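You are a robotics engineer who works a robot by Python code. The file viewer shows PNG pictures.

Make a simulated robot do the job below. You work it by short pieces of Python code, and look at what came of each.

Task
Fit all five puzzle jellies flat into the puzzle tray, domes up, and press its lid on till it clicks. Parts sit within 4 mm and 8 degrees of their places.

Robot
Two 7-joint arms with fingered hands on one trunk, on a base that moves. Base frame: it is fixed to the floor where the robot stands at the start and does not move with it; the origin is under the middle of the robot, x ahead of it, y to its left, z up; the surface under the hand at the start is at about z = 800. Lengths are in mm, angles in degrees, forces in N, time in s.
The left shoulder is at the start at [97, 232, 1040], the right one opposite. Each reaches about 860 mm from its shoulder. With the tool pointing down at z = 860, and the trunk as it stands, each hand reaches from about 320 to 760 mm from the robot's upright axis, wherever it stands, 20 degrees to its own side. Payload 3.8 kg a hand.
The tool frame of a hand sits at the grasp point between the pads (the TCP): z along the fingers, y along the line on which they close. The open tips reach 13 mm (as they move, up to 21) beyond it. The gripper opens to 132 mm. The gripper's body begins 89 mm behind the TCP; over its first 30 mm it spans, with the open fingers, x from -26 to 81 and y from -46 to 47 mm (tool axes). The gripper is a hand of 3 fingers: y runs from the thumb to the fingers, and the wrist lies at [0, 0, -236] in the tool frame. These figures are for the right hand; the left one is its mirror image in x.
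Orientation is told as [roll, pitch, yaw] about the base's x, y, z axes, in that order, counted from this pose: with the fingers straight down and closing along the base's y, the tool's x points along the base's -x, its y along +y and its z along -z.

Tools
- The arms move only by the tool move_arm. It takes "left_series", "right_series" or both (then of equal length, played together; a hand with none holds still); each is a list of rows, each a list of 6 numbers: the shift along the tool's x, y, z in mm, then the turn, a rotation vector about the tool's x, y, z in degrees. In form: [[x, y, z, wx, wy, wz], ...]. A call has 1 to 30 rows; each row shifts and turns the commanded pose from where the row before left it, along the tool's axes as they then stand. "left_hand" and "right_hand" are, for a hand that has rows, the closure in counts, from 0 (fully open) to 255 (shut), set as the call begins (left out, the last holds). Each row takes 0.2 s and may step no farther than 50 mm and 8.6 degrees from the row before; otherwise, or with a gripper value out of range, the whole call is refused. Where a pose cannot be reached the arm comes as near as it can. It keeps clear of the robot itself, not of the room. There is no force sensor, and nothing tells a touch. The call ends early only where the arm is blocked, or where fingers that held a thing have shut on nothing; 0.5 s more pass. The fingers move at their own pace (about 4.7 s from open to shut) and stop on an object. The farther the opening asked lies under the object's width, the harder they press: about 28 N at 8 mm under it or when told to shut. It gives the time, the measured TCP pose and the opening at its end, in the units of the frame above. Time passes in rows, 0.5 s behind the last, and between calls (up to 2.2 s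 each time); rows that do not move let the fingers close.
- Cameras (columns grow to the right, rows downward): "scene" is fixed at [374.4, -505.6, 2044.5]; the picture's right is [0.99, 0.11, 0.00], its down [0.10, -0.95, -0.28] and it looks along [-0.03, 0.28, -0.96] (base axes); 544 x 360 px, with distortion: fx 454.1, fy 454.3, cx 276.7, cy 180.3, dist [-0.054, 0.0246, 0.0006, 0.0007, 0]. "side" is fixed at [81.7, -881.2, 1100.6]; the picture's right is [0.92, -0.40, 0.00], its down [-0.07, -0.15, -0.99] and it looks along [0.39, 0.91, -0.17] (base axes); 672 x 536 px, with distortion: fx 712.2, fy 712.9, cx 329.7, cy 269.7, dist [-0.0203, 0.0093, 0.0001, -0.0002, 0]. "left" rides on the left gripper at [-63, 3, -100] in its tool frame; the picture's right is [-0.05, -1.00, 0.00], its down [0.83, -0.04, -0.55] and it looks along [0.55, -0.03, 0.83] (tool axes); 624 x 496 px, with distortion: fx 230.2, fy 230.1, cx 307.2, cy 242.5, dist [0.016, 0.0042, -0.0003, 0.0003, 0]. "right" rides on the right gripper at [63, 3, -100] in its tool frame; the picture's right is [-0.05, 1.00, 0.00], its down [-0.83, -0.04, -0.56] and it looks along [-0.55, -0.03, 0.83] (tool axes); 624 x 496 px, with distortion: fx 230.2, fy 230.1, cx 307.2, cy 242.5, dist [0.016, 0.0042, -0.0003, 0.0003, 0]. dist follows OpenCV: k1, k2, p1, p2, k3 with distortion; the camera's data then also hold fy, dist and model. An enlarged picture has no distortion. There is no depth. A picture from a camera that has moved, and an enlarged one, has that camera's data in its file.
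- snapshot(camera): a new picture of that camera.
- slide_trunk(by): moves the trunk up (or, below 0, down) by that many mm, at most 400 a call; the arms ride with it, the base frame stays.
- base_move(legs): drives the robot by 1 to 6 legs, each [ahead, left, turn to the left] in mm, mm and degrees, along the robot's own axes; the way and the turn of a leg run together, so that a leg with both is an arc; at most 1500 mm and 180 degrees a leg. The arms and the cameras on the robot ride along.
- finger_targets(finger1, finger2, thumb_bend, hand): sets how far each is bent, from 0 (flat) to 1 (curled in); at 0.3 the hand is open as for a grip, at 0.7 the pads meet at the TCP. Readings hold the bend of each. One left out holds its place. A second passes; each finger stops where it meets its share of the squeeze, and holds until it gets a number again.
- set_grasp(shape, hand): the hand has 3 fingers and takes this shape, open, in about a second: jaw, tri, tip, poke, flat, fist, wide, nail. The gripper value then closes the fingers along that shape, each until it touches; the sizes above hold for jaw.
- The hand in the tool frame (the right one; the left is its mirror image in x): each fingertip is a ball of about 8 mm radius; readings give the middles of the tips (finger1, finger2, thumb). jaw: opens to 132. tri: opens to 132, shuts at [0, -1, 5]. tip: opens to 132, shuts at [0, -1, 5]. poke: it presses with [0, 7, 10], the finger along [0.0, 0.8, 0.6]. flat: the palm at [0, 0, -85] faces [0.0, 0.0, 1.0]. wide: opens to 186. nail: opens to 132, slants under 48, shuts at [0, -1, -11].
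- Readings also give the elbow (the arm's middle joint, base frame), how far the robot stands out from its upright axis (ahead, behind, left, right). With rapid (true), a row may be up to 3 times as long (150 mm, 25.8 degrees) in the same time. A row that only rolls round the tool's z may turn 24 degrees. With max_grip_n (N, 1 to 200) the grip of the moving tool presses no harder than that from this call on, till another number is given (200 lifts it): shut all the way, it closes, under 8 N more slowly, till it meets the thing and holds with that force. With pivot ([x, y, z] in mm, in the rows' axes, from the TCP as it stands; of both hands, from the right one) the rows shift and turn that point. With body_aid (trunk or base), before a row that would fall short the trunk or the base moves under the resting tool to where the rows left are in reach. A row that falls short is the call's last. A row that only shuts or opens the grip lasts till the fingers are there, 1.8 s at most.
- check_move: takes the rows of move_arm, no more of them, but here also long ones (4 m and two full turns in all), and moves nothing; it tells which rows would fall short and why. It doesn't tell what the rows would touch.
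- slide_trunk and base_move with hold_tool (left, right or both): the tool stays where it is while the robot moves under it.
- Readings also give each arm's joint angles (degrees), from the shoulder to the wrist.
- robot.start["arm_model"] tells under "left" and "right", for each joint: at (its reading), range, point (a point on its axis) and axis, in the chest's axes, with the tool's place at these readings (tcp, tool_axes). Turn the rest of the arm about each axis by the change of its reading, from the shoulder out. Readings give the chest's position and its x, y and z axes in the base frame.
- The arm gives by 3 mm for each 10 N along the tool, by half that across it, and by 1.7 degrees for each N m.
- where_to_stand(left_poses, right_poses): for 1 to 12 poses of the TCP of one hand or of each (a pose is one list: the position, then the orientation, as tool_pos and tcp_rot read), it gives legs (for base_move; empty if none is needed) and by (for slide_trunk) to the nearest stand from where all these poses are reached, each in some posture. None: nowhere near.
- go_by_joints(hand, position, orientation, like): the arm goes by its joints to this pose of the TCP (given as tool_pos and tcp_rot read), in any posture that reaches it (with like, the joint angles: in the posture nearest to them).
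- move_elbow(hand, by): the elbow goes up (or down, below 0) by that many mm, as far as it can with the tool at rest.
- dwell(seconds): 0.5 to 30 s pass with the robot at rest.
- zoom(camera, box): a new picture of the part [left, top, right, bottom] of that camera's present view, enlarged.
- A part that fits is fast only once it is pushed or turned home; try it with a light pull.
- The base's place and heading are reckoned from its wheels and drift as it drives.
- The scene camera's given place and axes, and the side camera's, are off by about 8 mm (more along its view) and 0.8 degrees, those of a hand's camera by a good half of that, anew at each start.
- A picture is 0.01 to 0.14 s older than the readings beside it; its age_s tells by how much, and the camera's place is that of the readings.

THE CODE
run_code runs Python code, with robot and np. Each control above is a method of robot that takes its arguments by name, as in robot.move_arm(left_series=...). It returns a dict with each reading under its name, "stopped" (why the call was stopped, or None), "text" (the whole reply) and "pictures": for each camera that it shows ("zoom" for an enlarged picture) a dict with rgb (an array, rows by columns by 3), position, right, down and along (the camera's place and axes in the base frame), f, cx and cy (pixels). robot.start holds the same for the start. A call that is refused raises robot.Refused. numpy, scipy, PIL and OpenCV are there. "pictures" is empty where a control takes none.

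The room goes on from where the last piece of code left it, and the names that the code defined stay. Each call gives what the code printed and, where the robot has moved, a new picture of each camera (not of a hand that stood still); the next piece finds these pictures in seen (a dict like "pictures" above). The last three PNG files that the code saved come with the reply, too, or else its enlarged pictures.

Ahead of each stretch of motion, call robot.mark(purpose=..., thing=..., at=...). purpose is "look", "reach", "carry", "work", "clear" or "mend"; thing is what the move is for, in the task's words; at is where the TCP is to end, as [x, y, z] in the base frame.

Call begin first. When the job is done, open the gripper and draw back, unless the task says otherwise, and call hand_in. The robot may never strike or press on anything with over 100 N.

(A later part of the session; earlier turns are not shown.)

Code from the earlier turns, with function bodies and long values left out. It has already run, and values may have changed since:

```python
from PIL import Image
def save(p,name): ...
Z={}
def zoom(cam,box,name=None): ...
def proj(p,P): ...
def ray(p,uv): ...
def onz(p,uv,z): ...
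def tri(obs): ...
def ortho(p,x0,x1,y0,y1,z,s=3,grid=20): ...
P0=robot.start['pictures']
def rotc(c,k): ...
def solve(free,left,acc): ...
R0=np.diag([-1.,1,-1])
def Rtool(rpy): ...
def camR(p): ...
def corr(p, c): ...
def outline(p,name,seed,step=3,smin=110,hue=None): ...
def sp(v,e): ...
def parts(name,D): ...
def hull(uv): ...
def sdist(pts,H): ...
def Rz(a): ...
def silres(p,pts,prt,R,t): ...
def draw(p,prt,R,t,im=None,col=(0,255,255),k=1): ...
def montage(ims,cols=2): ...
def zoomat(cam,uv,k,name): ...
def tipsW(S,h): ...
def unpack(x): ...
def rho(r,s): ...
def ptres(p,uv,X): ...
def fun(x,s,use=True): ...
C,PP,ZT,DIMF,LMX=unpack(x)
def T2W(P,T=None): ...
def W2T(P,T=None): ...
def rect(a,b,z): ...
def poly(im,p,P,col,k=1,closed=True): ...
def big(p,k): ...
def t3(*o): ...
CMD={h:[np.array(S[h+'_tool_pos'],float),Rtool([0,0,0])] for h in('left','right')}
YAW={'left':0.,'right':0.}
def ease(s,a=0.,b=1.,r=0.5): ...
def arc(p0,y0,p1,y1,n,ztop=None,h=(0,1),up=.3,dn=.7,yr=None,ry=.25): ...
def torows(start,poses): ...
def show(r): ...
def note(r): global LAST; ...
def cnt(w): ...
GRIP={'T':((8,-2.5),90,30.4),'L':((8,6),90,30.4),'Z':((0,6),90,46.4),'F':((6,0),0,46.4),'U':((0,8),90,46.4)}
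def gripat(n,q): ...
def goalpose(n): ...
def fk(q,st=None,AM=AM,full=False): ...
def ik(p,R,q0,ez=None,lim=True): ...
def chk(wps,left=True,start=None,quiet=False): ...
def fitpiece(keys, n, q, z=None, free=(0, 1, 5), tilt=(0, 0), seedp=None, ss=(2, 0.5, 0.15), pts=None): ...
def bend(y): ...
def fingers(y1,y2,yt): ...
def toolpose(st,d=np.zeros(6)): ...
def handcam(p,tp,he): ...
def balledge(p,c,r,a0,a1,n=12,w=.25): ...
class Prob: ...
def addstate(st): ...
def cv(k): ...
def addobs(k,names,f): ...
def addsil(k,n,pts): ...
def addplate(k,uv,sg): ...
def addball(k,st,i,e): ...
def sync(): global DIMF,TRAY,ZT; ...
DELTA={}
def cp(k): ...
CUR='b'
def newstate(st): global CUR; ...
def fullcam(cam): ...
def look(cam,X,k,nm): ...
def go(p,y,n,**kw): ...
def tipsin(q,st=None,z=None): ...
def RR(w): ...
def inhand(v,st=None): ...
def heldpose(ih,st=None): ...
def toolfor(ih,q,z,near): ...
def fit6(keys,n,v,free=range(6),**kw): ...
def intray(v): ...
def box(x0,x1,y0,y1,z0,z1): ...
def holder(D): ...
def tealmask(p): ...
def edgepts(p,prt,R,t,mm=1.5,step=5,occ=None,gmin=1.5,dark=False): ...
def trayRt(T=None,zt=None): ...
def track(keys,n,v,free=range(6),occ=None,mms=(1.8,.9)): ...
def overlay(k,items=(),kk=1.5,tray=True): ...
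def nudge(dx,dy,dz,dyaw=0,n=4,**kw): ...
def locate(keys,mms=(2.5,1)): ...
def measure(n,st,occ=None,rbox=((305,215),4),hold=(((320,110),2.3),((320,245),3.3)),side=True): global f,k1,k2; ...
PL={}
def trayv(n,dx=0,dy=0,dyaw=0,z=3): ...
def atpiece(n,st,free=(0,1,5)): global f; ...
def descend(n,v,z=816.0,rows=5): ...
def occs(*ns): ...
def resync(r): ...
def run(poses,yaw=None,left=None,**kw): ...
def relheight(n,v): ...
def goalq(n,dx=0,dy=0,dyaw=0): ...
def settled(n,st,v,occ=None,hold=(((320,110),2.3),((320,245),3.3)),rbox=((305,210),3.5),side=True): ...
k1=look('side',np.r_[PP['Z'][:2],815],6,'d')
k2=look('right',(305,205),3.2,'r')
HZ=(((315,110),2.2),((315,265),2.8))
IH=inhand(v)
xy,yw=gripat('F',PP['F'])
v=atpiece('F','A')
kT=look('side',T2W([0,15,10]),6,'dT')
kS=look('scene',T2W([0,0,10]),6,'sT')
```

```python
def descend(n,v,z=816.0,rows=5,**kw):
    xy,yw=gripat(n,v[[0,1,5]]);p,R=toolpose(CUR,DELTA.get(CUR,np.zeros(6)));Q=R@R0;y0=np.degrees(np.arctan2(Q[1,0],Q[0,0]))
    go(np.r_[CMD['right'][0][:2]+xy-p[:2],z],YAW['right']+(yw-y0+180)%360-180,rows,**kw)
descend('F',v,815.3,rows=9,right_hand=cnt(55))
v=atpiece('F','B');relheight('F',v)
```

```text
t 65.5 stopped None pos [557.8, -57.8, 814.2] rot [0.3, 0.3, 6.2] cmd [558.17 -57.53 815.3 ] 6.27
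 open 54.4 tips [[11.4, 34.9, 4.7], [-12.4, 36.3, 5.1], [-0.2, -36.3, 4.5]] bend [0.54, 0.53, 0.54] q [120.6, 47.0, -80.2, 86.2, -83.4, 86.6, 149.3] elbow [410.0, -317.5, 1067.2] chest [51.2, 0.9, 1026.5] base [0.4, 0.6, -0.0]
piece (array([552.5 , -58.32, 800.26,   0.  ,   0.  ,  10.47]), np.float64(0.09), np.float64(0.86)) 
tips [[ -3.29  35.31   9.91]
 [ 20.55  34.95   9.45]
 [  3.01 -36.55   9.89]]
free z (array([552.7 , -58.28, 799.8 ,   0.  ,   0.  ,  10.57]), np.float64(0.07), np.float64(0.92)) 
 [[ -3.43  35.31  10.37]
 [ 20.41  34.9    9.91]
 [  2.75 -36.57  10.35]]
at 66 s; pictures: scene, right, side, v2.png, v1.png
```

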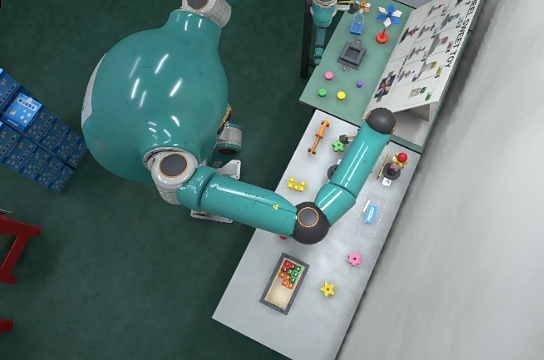

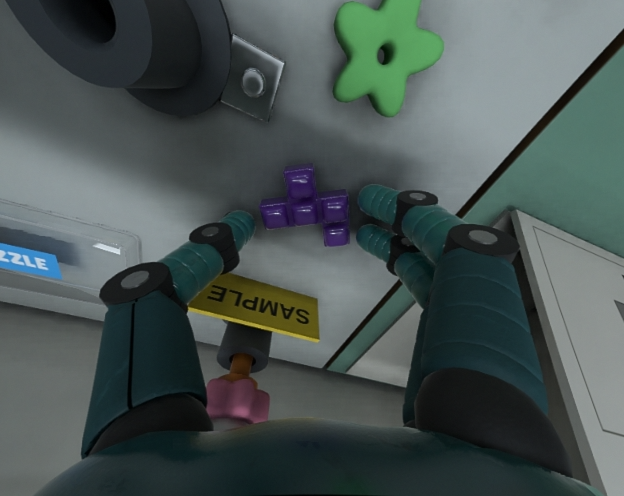

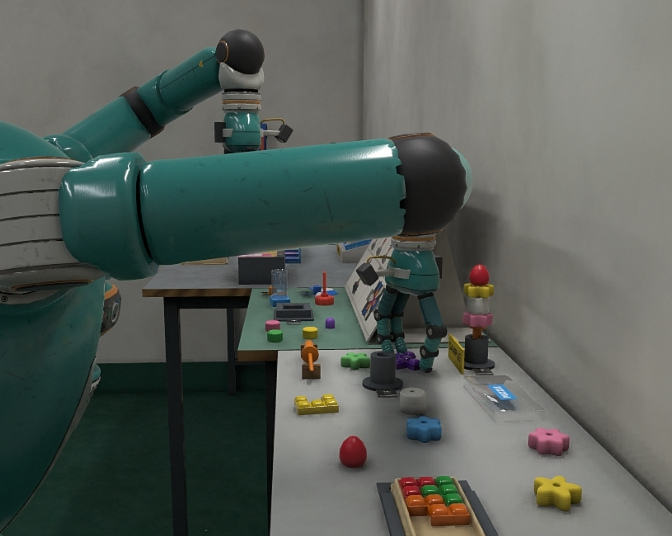

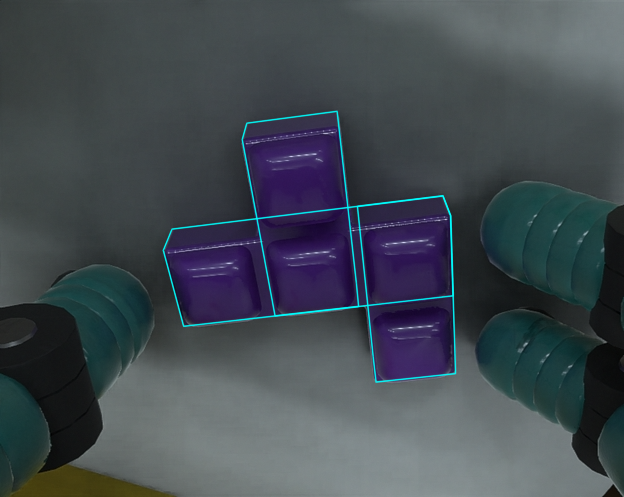

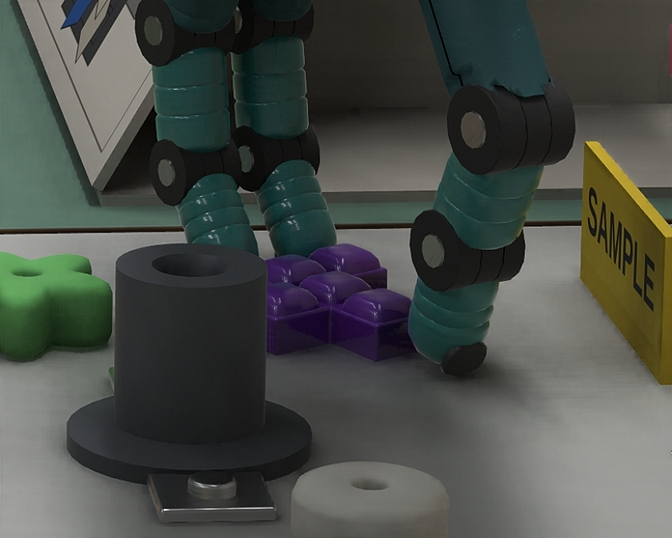

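```python
def grasp(n,tg,s1,s2):
    global IH,v
    fingers(*tg)
    v=atpiece(n,s1);v0=track([CUR+'_r'],n,v,(0,1,2,5))[0];IH=inhand(v0)
    p,yw=toolfor(IH,goalq(n),ZT+10,70)
    robot.mark(purpose='carry',thing={'F':'purple F','U':'yellow U'}[n]+' puzzle jelly',at=[float(a) for a in p])
    go(CMD['right'][0]+[0,0,8],YAW['right'],4)
    newstate(s2);k1=look('side',np.r_[PP[n][:2],815],6,'d');k2=look('right',(305,205),3.2,'r')
    v=heldpose(IH);g=track([k2],n,v);print(v,g,tipsin(g[0],z=g[0][2]));save(Z[k1],'v1.png');save(Z[k2],'v3.png')
    g=track([k2],n,v,(0,1,2,5));IH=inhand(g[0]);print(g)
grasp('F',(18.3,20.1,18.8),'C','D')
```

```text
t 66.7 stopped None pos [557.8, -57.6, 814.5] rot [0.3, 0.3, 6.2] cmd [558.17 -57.53 815.3 ] 6.27
 open 45.1 tips [[11.8, 28.2, 6.6], [-12.0, 30.3, 5.0], [0.0, -30.4, 4.4]] bend [0.57, 0.56, 0.57] q [120.6, 47.0, -80.2, 86.2, -83.3, 86.6, 149.3] elbow [410.0, -317.5, 1067.2] chest [51.1, 0.9, 1026.6] base [0.4, 0.6, -0.0]
piece (array([552.53, -58.26, 800.26,   0.  ,   0.  ,  10.07]), np.float64(0.08), np.float64(0.92)) 
tips [[ -4.41  28.68   8.14]
 [ 19.48  29.18   9.69]
 [  3.44 -30.59  10.16]]
t 67.7 stopped None pos [558.0, -57.1, 822.8] rot [0.3, 0.3, 6.2] cmd [558.17 -57.53 823.3 ] 6.27
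 open 45.1 tips [[11.8, 28.2, 6.6], [-12.0, 30.3, 5.0], [0.0, -30.4, 4.4]] bend [0.57, 0.56, 0.57] q [121.2, 47.2, -79.8, 86.1, -82.8, 87.3, 149.2] elbow [409.2, -316.1, 1068.8] chest [51.2, 0.9, 1026.6] base [0.4, 0.6, -0.0]
[552.74 -57.99 808.14   0.     0.    10.11] (array([552.95, -58.04, 807.81,  -1.03,  -1.29,   9.8 ]), np.float64(0.07), np.float64(0.87)) [[ -4.86  28.74   8.74]
 [ 19.03  29.35  10.29]
 [  3.28 -30.48  10.76]]
(array([552.83, -57.94, 807.83,   0.  ,   0.  ,  10.08]), np.float64(0.07), np.float64(0.85))
at 68 s; pictures: scene, right, side, v2.png, v1.png, v3.png
```

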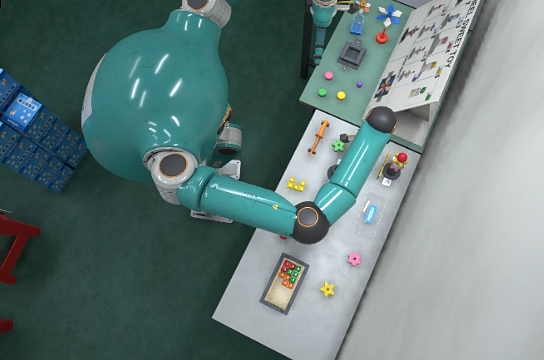

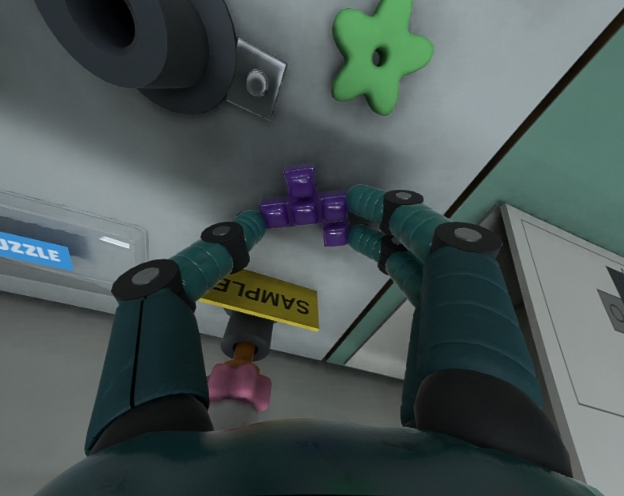

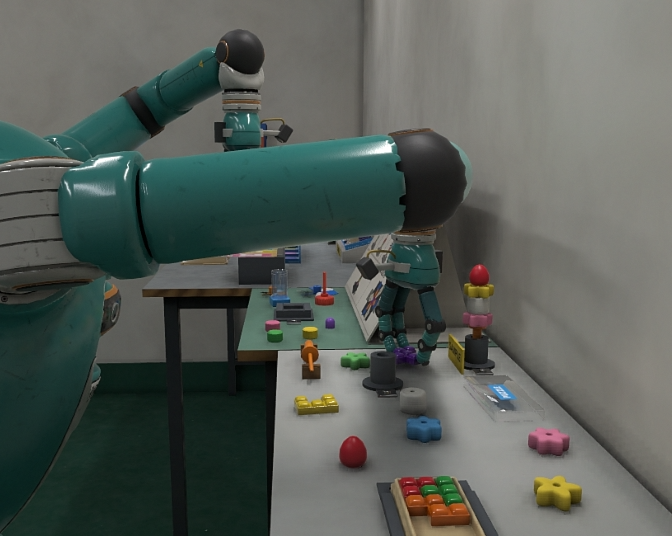

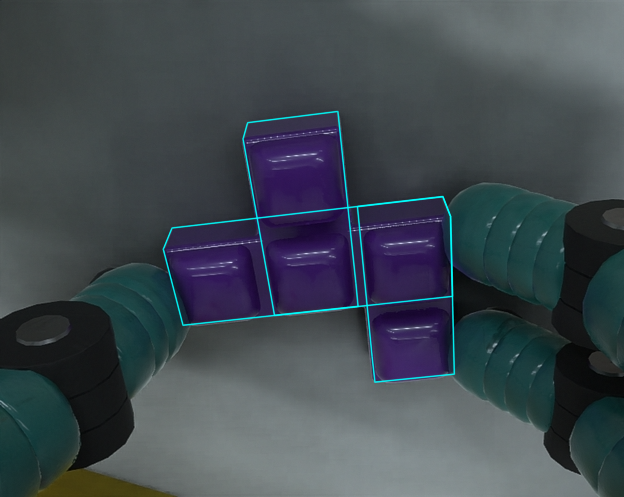

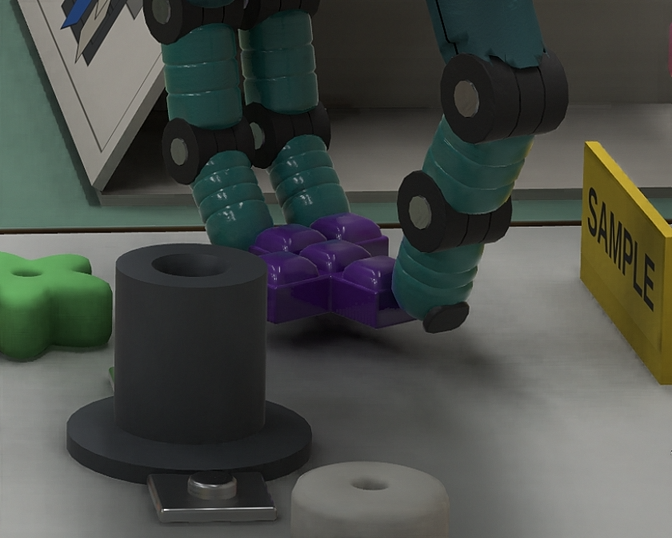

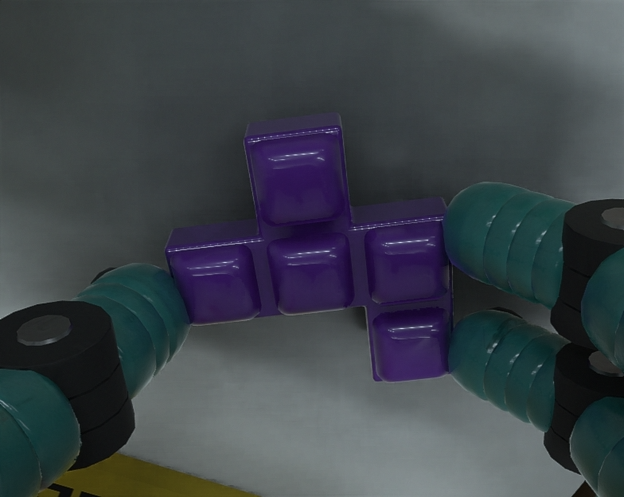

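```python
PL['Z']=trayv('Z',0,.3,-.1,3.9)
p,yw=toolfor(IH,goalq('F',.4,-.2),ZT+16.5,70);print(p,yw)
go(p,yw,23,ztop=870,up=.24,dn=.7,h=(.1,.86),yr=(.3,.84))
v=measure('F','E',hold=HZ,rbox=((305,210),3.4))
Image.fromarray(montage([overlay(k,[('F',v),('Z',PL['Z'])],1) for k in(k1,k2)],2)).save('v3.png')
```

```text
[ 366.47 -445.53  831.99] 66.1577655505734
t 72.6 stopped None pos [365.1, -446.5, 831.1] rot [0.0, -0.1, 65.9] cmd [ 366.47 -445.53  831.99] 66.16
 open 45.1 tips [[11.8, 28.2, 6.6], [-12.0, 30.3, 5.0], [0.0, -30.4, 4.4]] bend [0.57, 0.56, 0.57] q [106.9, 123.1, -83.0, 124.2, -76.6, 77.0, 49.1] elbow [87.4, -543.8, 1127.0] chest [51.2, 0.9, 1026.4] base [0.4, 0.6, -0.0]
tool-cmd [-1.05  0.56 -0.64] [ 0.    0.   -0.19]
pred [ -0.81 -16.02  15.86   0.19  -0.16  -0.32]
hand [ -0.81 -15.96  15.86   0.19  -0.16  -0.14] (np.float64(0.1), np.float64(0.79))
side [ -0.81 -16.2   15.86   0.19  -0.16  -0.19] (np.float64(0.18), np.float64(0.63))
both [ -0.75 -15.9   15.85   1.31  -1.31  -0.54] (np.float64(0.1), np.float64(0.85))
at 73 s; pictures: scene, right, side, v1.png, v2.png, v3.png
```

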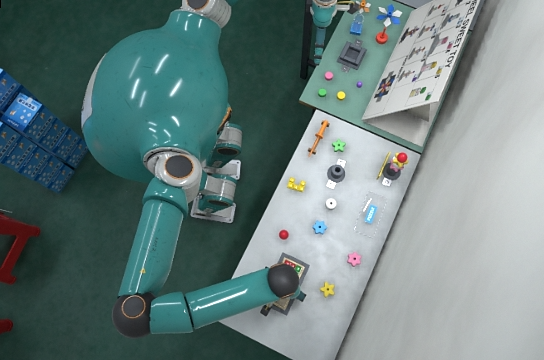

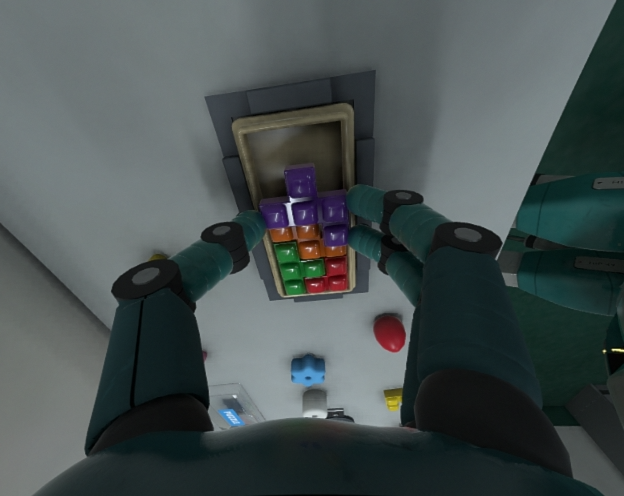

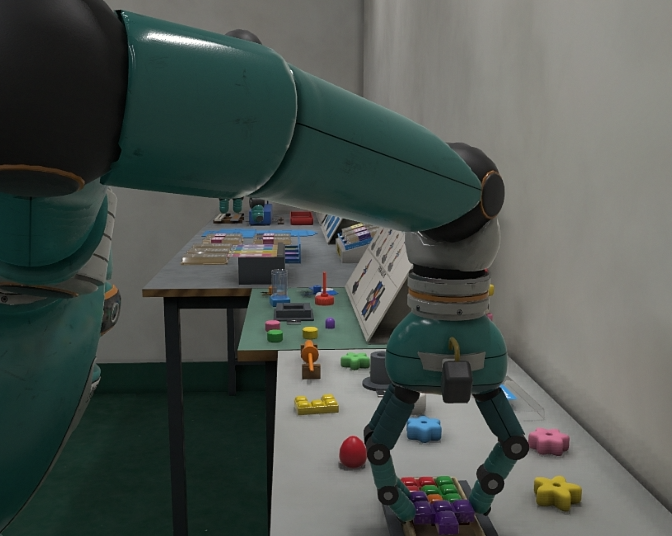

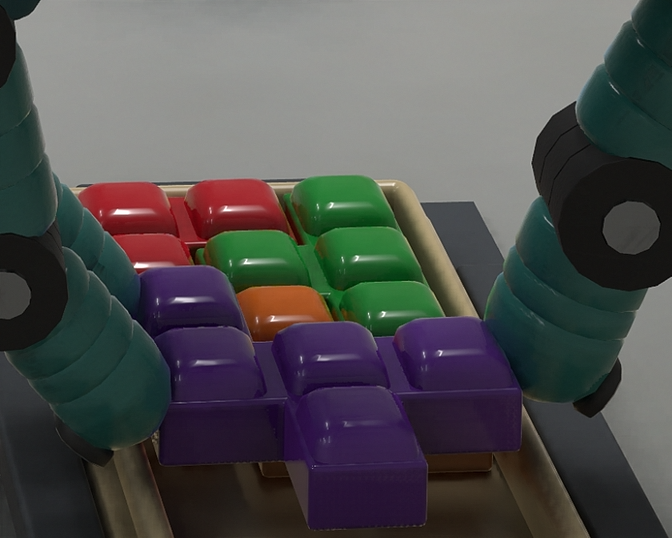

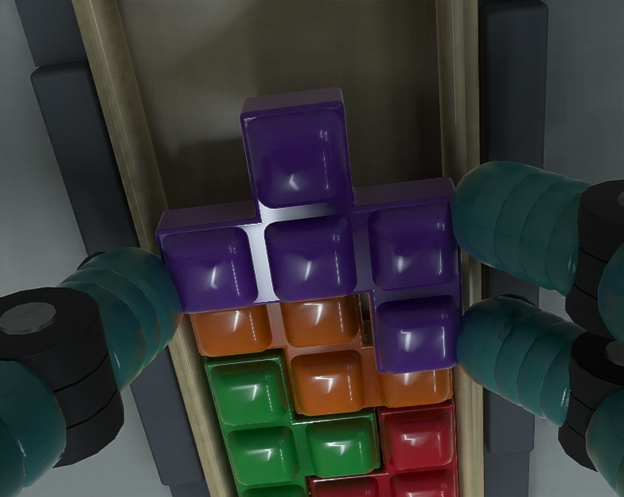

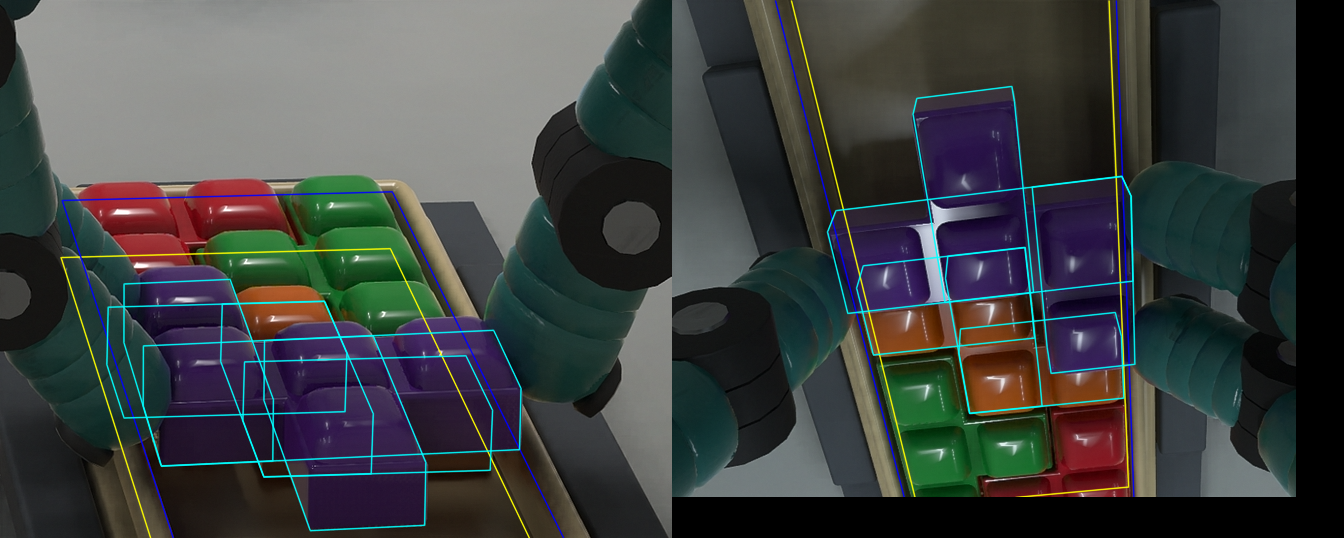

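```python
IH=inhand(v)
nudge(1.2,0,-5.6,.3)
v=measure('F','F',hold=HZ,rbox=((305,210),3.4))
```

```text
t 73.5 stopped None pos [366.5, -445.2, 826.7] rot [0.0, 0.0, 66.4] cmd [ 367.6  -445.94  826.39] 66.46
 open 45.1 tips [[11.8, 28.2, 6.6], [-12.0, 30.3, 5.0], [0.0, -30.4, 4.4]] bend [0.57, 0.56, 0.57] q [106.4, 122.6, -83.4, 124.2, -77.1, 76.2, 48.8] elbow [88.7, -543.2, 1125.4] chest [51.2, 0.9, 1026.4] base [0.4, 0.6, -0.0]
tool-cmd [-1.12  1.01  0.09] [-0.01  0.01 -0.08]
pred [  0.28 -15.51  10.98   1.26  -1.3   -0.03]
hand [  0.45 -15.46  10.98   1.26  -1.3    0.06] (np.float64(0.13), np.float64(0.73))
side [  0.38 -15.7   10.98   1.26  -1.3    0.08] (np.float64(0.08), np.float64(0.88))
both [  0.32 -15.43  10.89   1.83  -1.51  -0.12] (np.float64(0.11), np.float64(0.79))
at 74 s; pictures: scene, right, side, v1.png, v2.png
```

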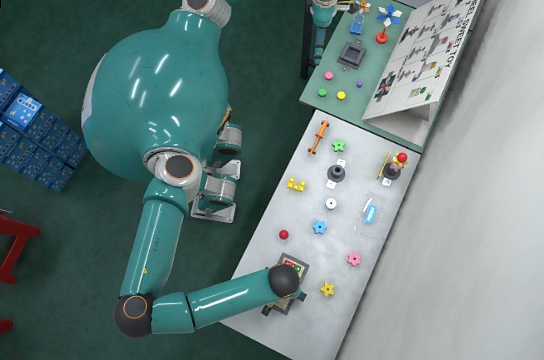

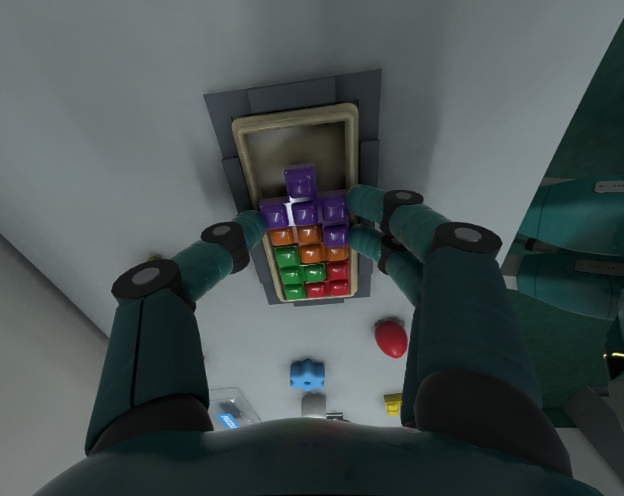

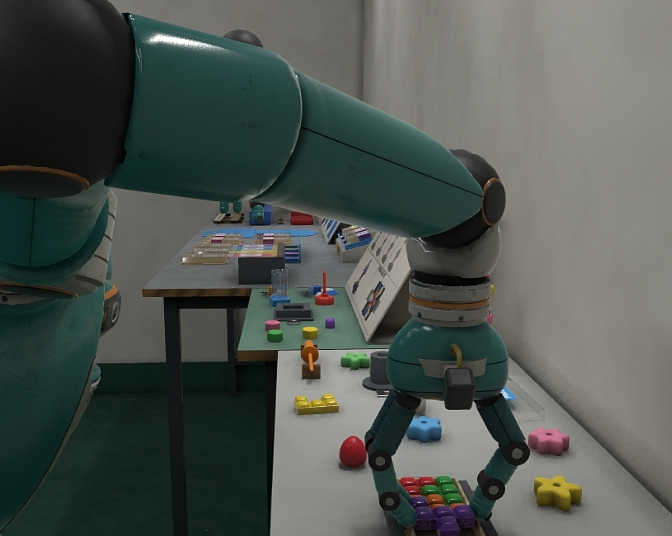

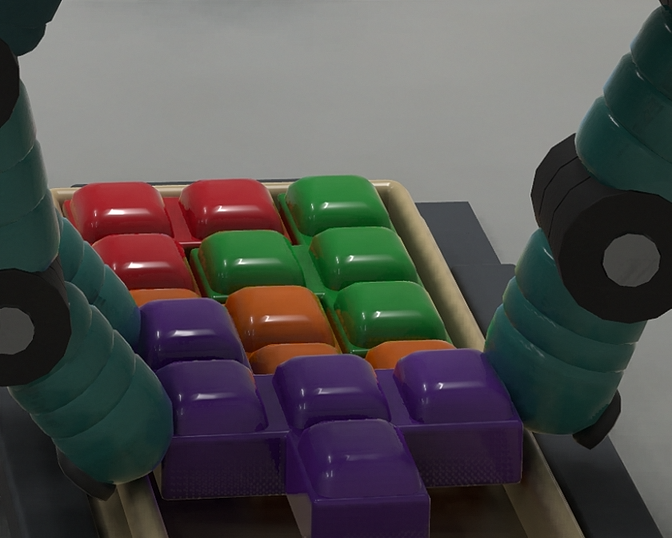

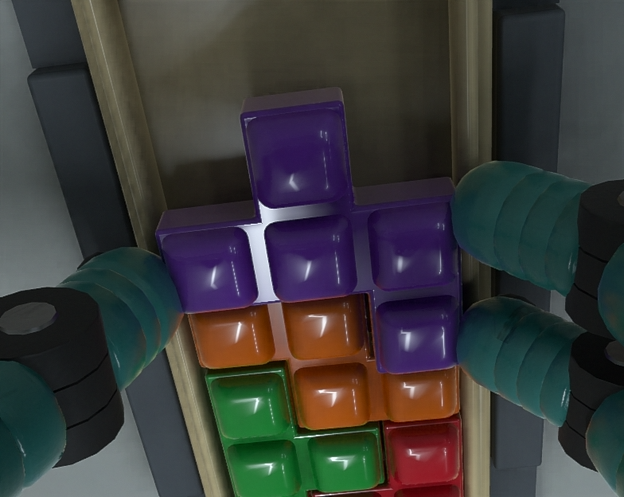

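```python
robot.mark(purpose='clear',thing='purple F puzzle jelly',at=[float(a) for a in CMD['right'][0]])
fingers(27.5,27.5,27.5)
settled('F','G',v,hold=HZ,rbox=((305,205),3.2))
```

```text
t 74.4 stopped None pos [366.7, -445.0, 826.7] rot [0.0, 0.0, 66.4] cmd [ 367.6  -445.94  826.39] 66.46
 open 59.5 tips [[11.7, 35.7, 5.7], [-12.1, 36.4, 4.5], [-0.1, -37.6, 3.8]] bend [0.53, 0.53, 0.53] q [106.4, 122.6, -83.4, 124.1, -77.1, 76.2, 48.8] elbow [88.7, -543.2, 1125.4] chest [51.2, 0.9, 1026.4] base [0.4, 0.6, -0.0]
tool-cmd [-0.86  1.15 -0.15] [ 0.01 -0.   -0.09]
flat [  0.65 -14.99   3.9    0.     0.    -0.23] (np.float64(0.14), np.float64(0.82))
at 74 s; pictures: scene, right, side, v1.png, v2.png, v3.png
```

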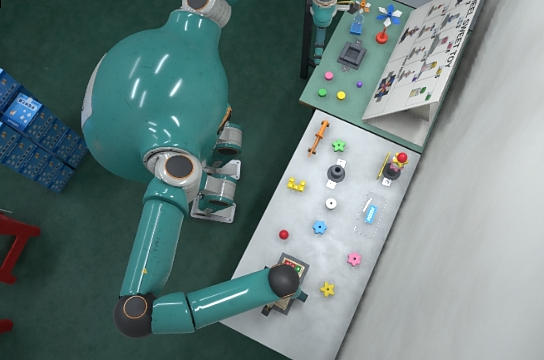

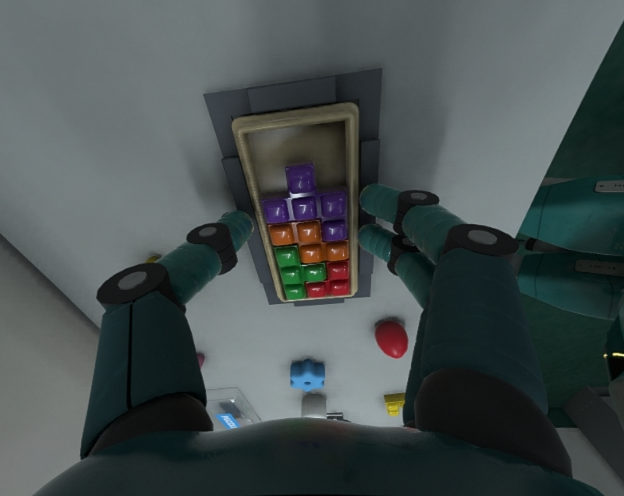

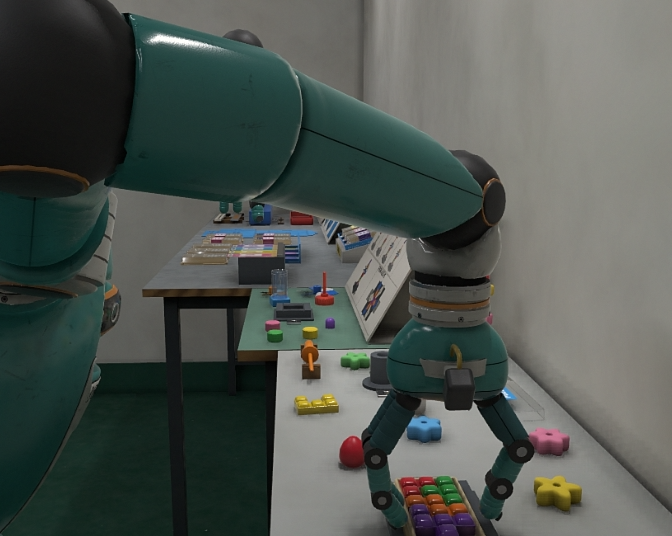

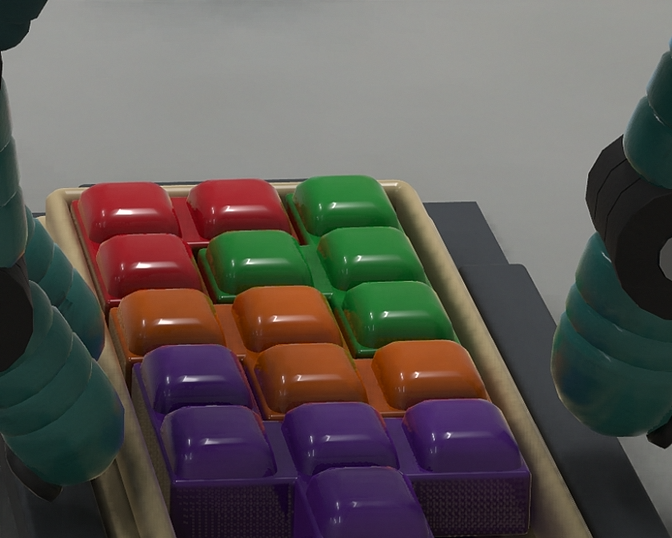

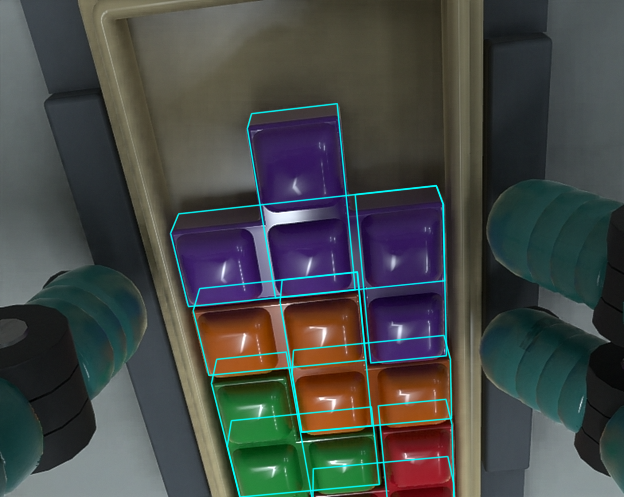

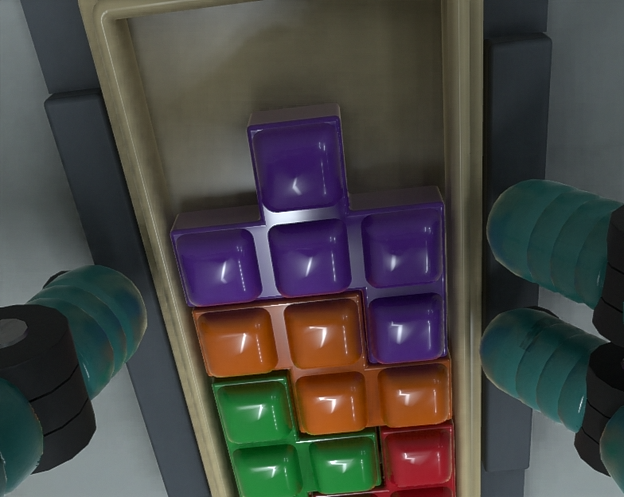

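```python
xy,yw=gripat('U',PP['U']);print(xy,yw)
robot.mark(purpose='reach',thing='yellow U puzzle jelly',at=[float(xy[0]),float(xy[1]),815])
go(np.r_[xy,834],yw,18,ztop=862,up=.28,dn=.7,h=(.1,.9))
v=atpiece('U','H');relheight('U',v)
kT=look('side',T2W([0,15,10]),6,'dT');kS=look('scene',T2W([0,0,10]),6,'sT');save(Z[kS],'v3.png')
for kk in([kS],[kT,kS]):
    g=track(kk,'F',PL['F'],(0,1,5),mms=(1,.6));print(intray(g[0]),g[1:])
```

```text
[ 376.09 -159.85] 77.95028296495579
t 78.3 stopped None pos [373.8, -159.3, 833.7] rot [0.0, 0.1, 77.7] cmd [ 376.09 -159.85  834.  ] 77.95
 open 59.4 tips [[11.5, 35.9, 5.3], [-12.1, 36.4, 4.5], [0.5, -37.4, 3.9]] bend [0.53, 0.53, 0.53] q [117.2, 75.6, -75.1, 135.7, -80.5, 85.2, 99.0] elbow [326.8, -455.8, 1092.1] chest [50.0, 0.4, 1027.9] base [0.4, 0.6, -0.0]
piece (array([ 374.63, -167.82,  800.26,    0.  ,    0.  ,  -11.78]), np.float64(0.12), np.float64(0.85)) 
tips [[-37.35  -3.12  28.3 ]
 [-37.69  20.48  29.08]
 [ 36.02   7.37  29.69]]
free z (array([ 374.51, -168.17,  801.28,    0.  ,    0.  ,  -11.76]), np.float64(0.03), np.float64(0.93)) 
 [[-37.31  -2.74  27.28]
 [-37.64  20.86  28.06]
 [ 36.07   7.74  28.67]]
[  1.97 -15.09   3.9    0.     0.    -0.46] (np.float64(0.2), np.float64(0.5))
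[  1.4  -15.11   3.9    0.     0.     0.09] (np.float64(0.13), np.float64(0.61))
at 78 s; pictures: scene, right, side, v2.png, v1.png, v3.png
```

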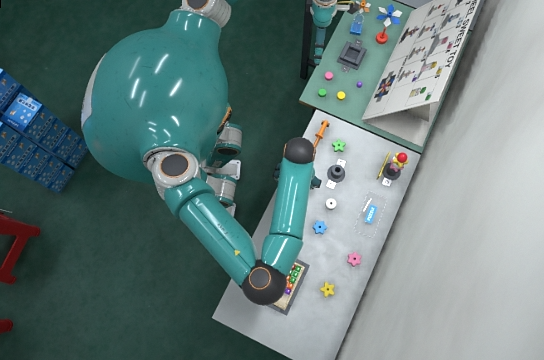

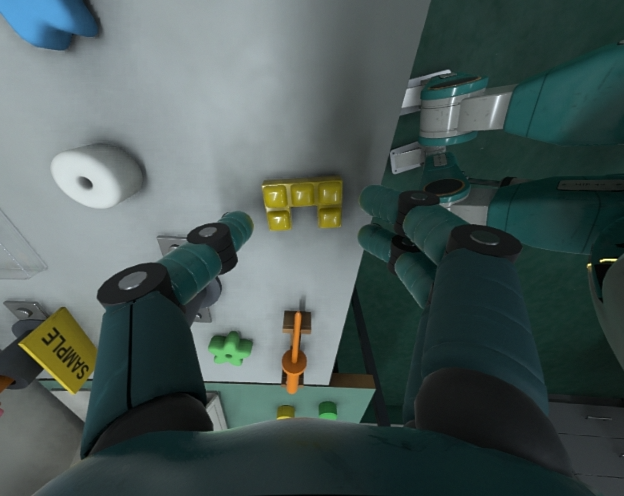

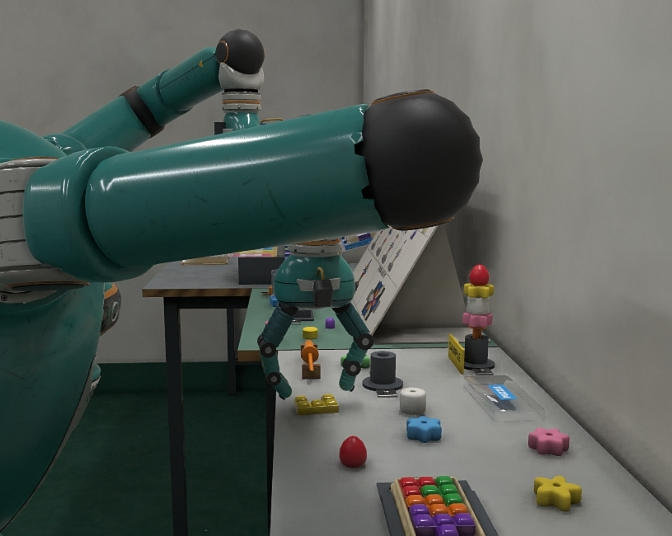

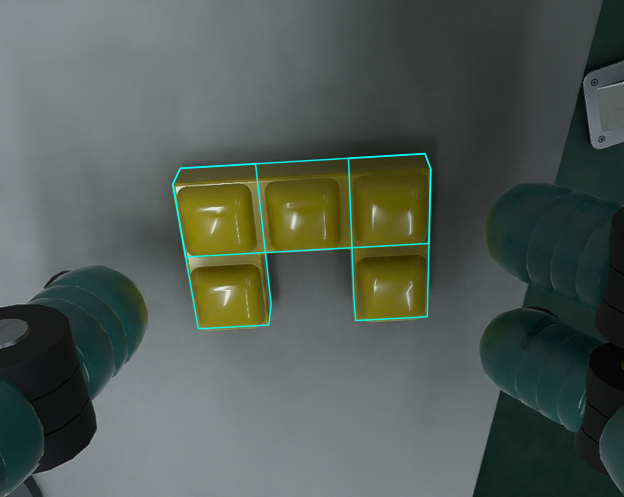

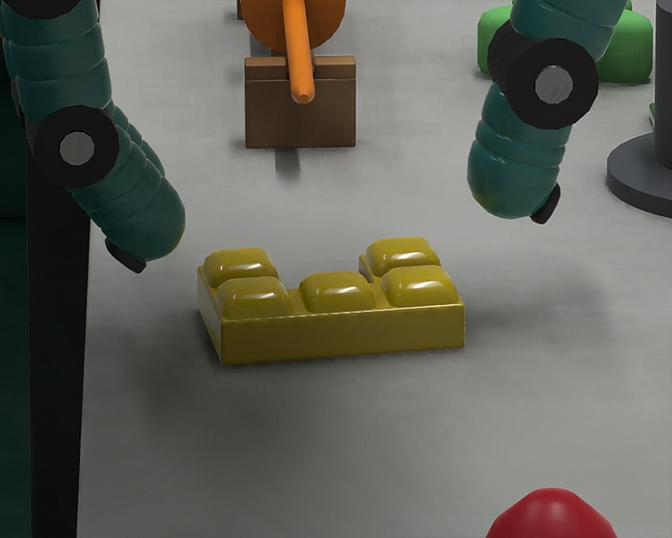

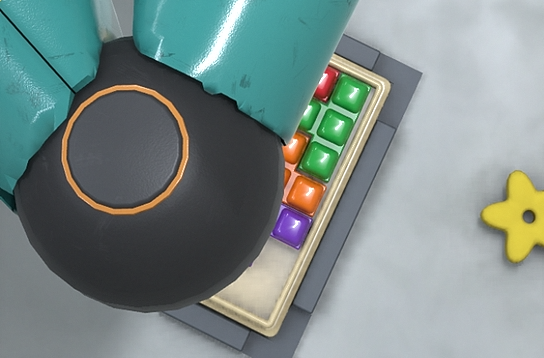

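```python
descend('U',v,816.1)
v=atpiece('U','I');relheight('U',v)
```

```text
t 79.6 stopped None pos [376.8, -160.9, 815.7] rot [0.0, 0.2, 78.0] cmd [ 377.4  -160.26  816.1 ] 78.35
 open 59.4 tips [[11.5, 35.9, 5.3], [-12.1, 36.4, 4.5], [0.5, -37.4, 3.9]] bend [0.53, 0.53, 0.53] q [115.0, 75.0, -76.2, 135.7, -83.6, 84.0, 98.5] elbow [329.5, -452.7, 1080.9] chest [50.0, 0.4, 1027.9] base [0.4, 0.6, -0.0]
piece (array([ 374.67, -168.58,  800.26,    0.  ,    0.  ,  -11.86]), np.float64(0.07), np.float64(0.95)) 
tips [[-35.15  -3.2   10.36]
 [-35.67  20.4   11.12]
 [ 38.14   7.84  11.74]]
free z (array([ 374.64, -168.68,  800.49,    0.  ,    0.  ,  -11.87]), np.float64(0.03), np.float64(0.95)) 
 [[-35.15  -3.11  10.13]
 [-35.67  20.49  10.89]
 [ 38.14   7.96  11.51]]
at 80 s; pictures: scene, right, side, v2.png, v1.png
```

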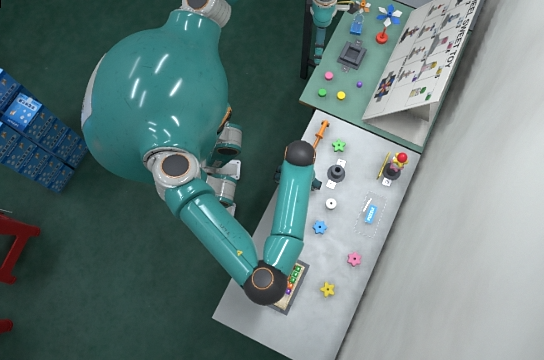

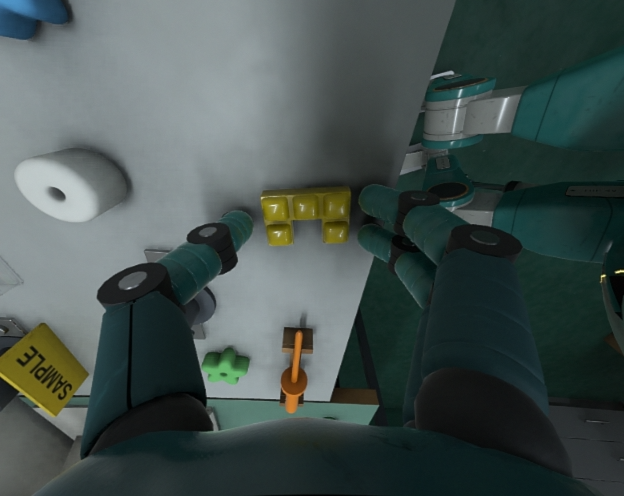

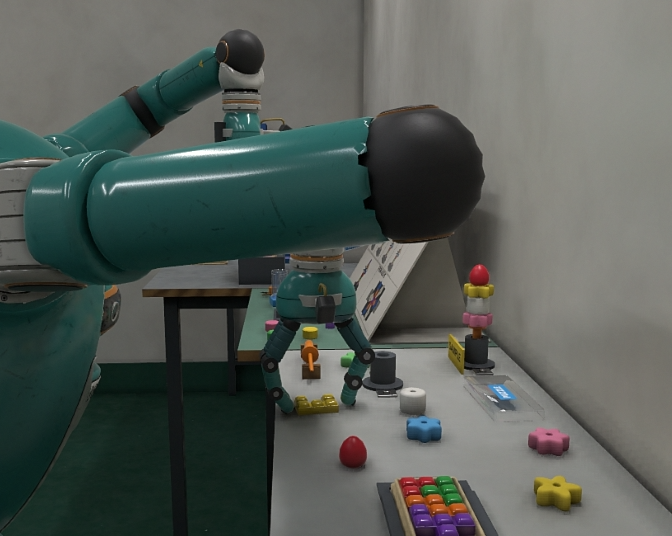

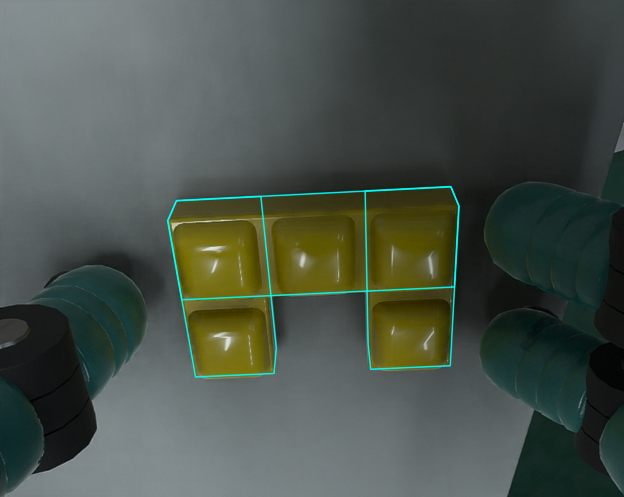

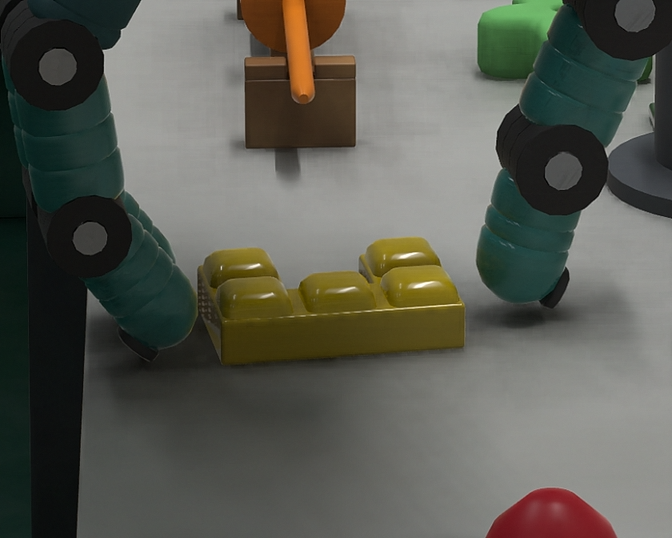

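```python
go(CMD['right'][0]+[-.5,0,-.9],YAW['right'],1)
grasp('U',(19.3,19.3,18.1),'J','K')
```

```text
t 79.9 stopped None pos [376.8, -160.9, 815.7] rot [0.0, 0.2, 78.0] cmd [ 376.9  -160.26  815.2 ] 78.35
 open 59.4 tips [[11.5, 35.9, 5.3], [-12.1, 36.4, 4.5], [0.5, -37.4, 3.9]] bend [0.53, 0.53, 0.53] q [115.0, 75.0, -76.2, 135.7, -83.6, 84.0, 98.5] elbow [329.5, -452.7, 1080.9] chest [50.0, 0.4, 1027.9] base [0.4, 0.6, -0.0]
t 81.2 stopped None pos [377.1, -160.9, 816.2] rot [-0.1, 0.1, 78.0] cmd [ 376.9  -160.26  815.2 ] 78.35
 open 44.8 tips [[12.1, 30.0, 6.1], [-11.4, 29.9, 5.4], [0.2, -29.1, 5.4]] bend [0.56, 0.56, 0.59] q [115.0, 75.0, -76.1, 135.7, -83.6, 84.0, 98.6] elbow [329.5, -452.7, 1080.9] chest [49.9, 0.4, 1027.9] base [0.4, 0.6, -0.0]
piece (array([ 374.27, -168.81,  800.26,    0.  ,    0.  ,  -12.03]), np.float64(0.06), np.float64(0.82)) 
tips [[-28.99  -3.59   9.32]
 [-28.98  19.91  10.  ]
 [ 30.07   8.52  10.06]]
t 82.4 stopped None pos [376.5, -159.9, 823.1] rot [0.0, 0.2, 78.0] cmd [ 376.9  -160.26  823.2 ] 78.35
 open 44.8 tips [[12.1, 30.0, 6.1], [-11.4, 29.9, 5.4], [0.0, -27.9, 5.4]] bend [0.56, 0.56, 0.59] q [115.7, 75.1, -75.4, 135.5, -82.3, 84.7, 98.4] elbow [328.0, -456.8, 1085.0] chest [50.0, 0.4, 1027.9] base [0.4, 0.6, -0.0]
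[ 374.01 -168.17  807.3    -0.04    0.06  -11.99] (array([ 373.69, -167.97,  806.63,    0.76,   -0.35,  -11.97]), np.float64(0.06), np.float64(0.83)) [[-28.65  -3.84  10.44]
 [-28.61  19.66  11.1 ]
 [ 29.22   8.4   11.12]]
(array([ 373.65, -168.05,  806.79,   -0.04,    0.06,  -11.89]), np.float64(0.06), np.float64(0.82))
at 82 s; pictures: scene, right, side, v2.png, v1.png, v3.png
```

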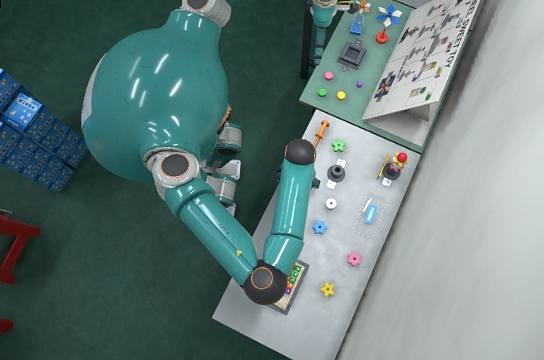

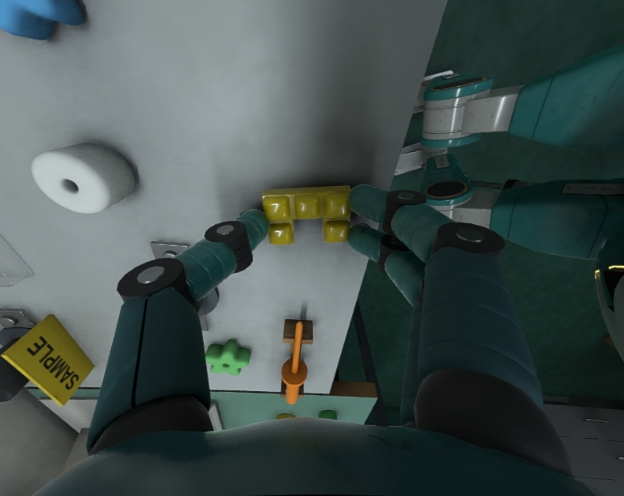

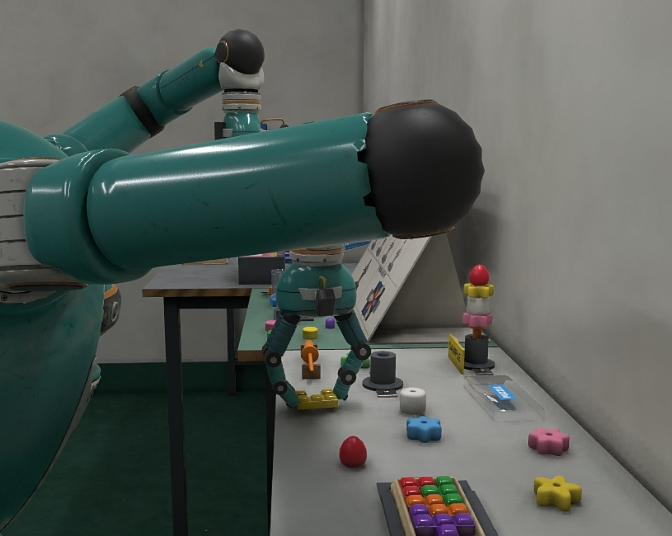

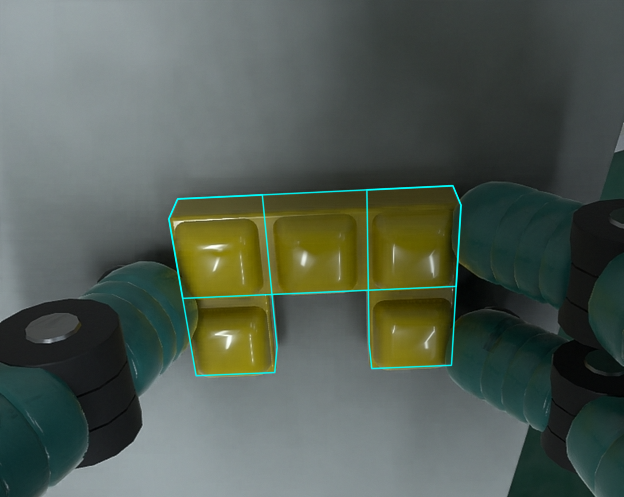

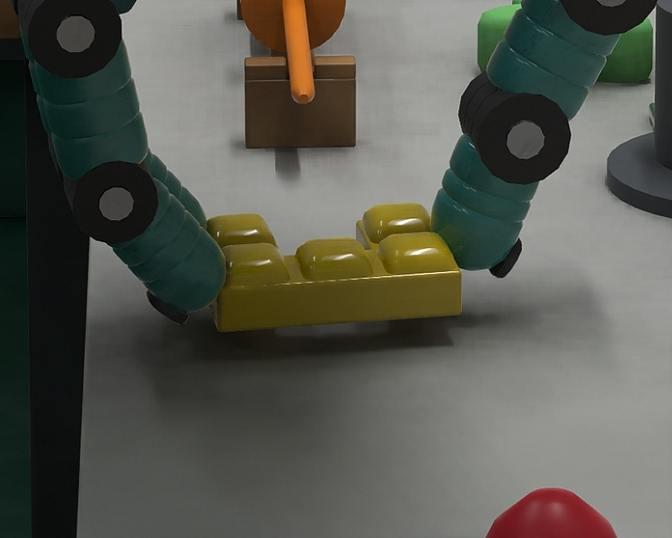

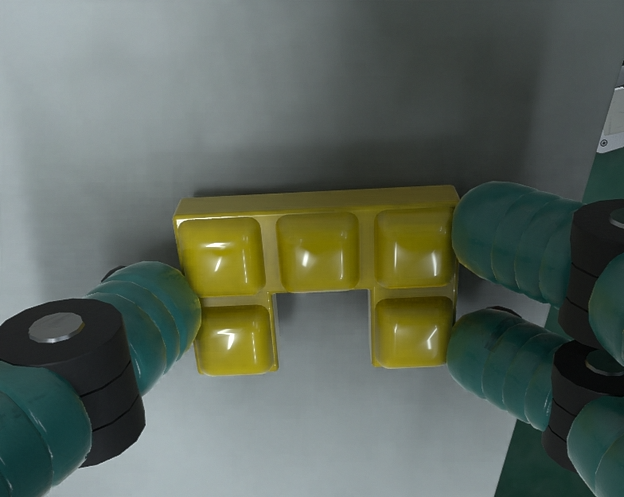

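```python
k2=look('right',(305,205),3.2,'r2');v=heldpose(IH);g=track([k2],'U',v,(0,1,2,5));print(g[0]-v)
assert np.abs(g[0]-v)[:3].max()<.4
p,yw=toolfor(IH,goalq('U',1.3,0),ZT+17.3,70);print(p,yw)
go(p,yw,21,ztop=860,up=.24,dn=.7,h=(.08,.84),yr=(.1,.8))
HU=(((305,140),2.4),((315,275),2.8))
v=measure('U','L',hold=HU,rbox=((305,215),3.4),side=False)
g=track([k2],'U',v,(0,1,2,5));print(intray(g[0]),g[1:])
Image.fromarray(overlay(k2,[('U',v),('F',PL['F'])],1.5)).save('v3.png')
```

```text
[0.01 0.   0.   0.   0.   0.  ]
[ 358.54 -473.13  833.94] 70.06825249667384
t 87.0 stopped None pos [358.0, -473.9, 834.7] rot [-0.1, 0.0, 70.0] cmd [ 358.54 -473.13  833.94] 70.07
 open 44.8 tips [[12.1, 30.0, 6.1], [-11.4, 29.9, 5.4], [0.0, -27.9, 5.4]] bend [0.56, 0.56, 0.59] q [106.0, 125.9, -83.7, 121.4, -75.6, 76.9, 38.8] elbow [75.4, -539.3, 1129.5] chest [50.6, -0.5, 1027.8] base [0.4, 0.6, -0.0]
tool-cmd [-0.82  0.24  0.33] [0.   0.02 0.01]
pred [  0.45 -48.05  17.63   0.04   0.02  -0.02]
hand [  0.43 -48.03  17.63   0.04   0.02  -0.03] (np.float64(0.05), np.float64(0.76))
[  0.42 -48.09  17.77   0.04   0.02  -0.04] (np.float64(0.05), np.float64(0.77))
at 87 s; pictures: scene, right, side, v1.png, v2.png, v3.png
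```

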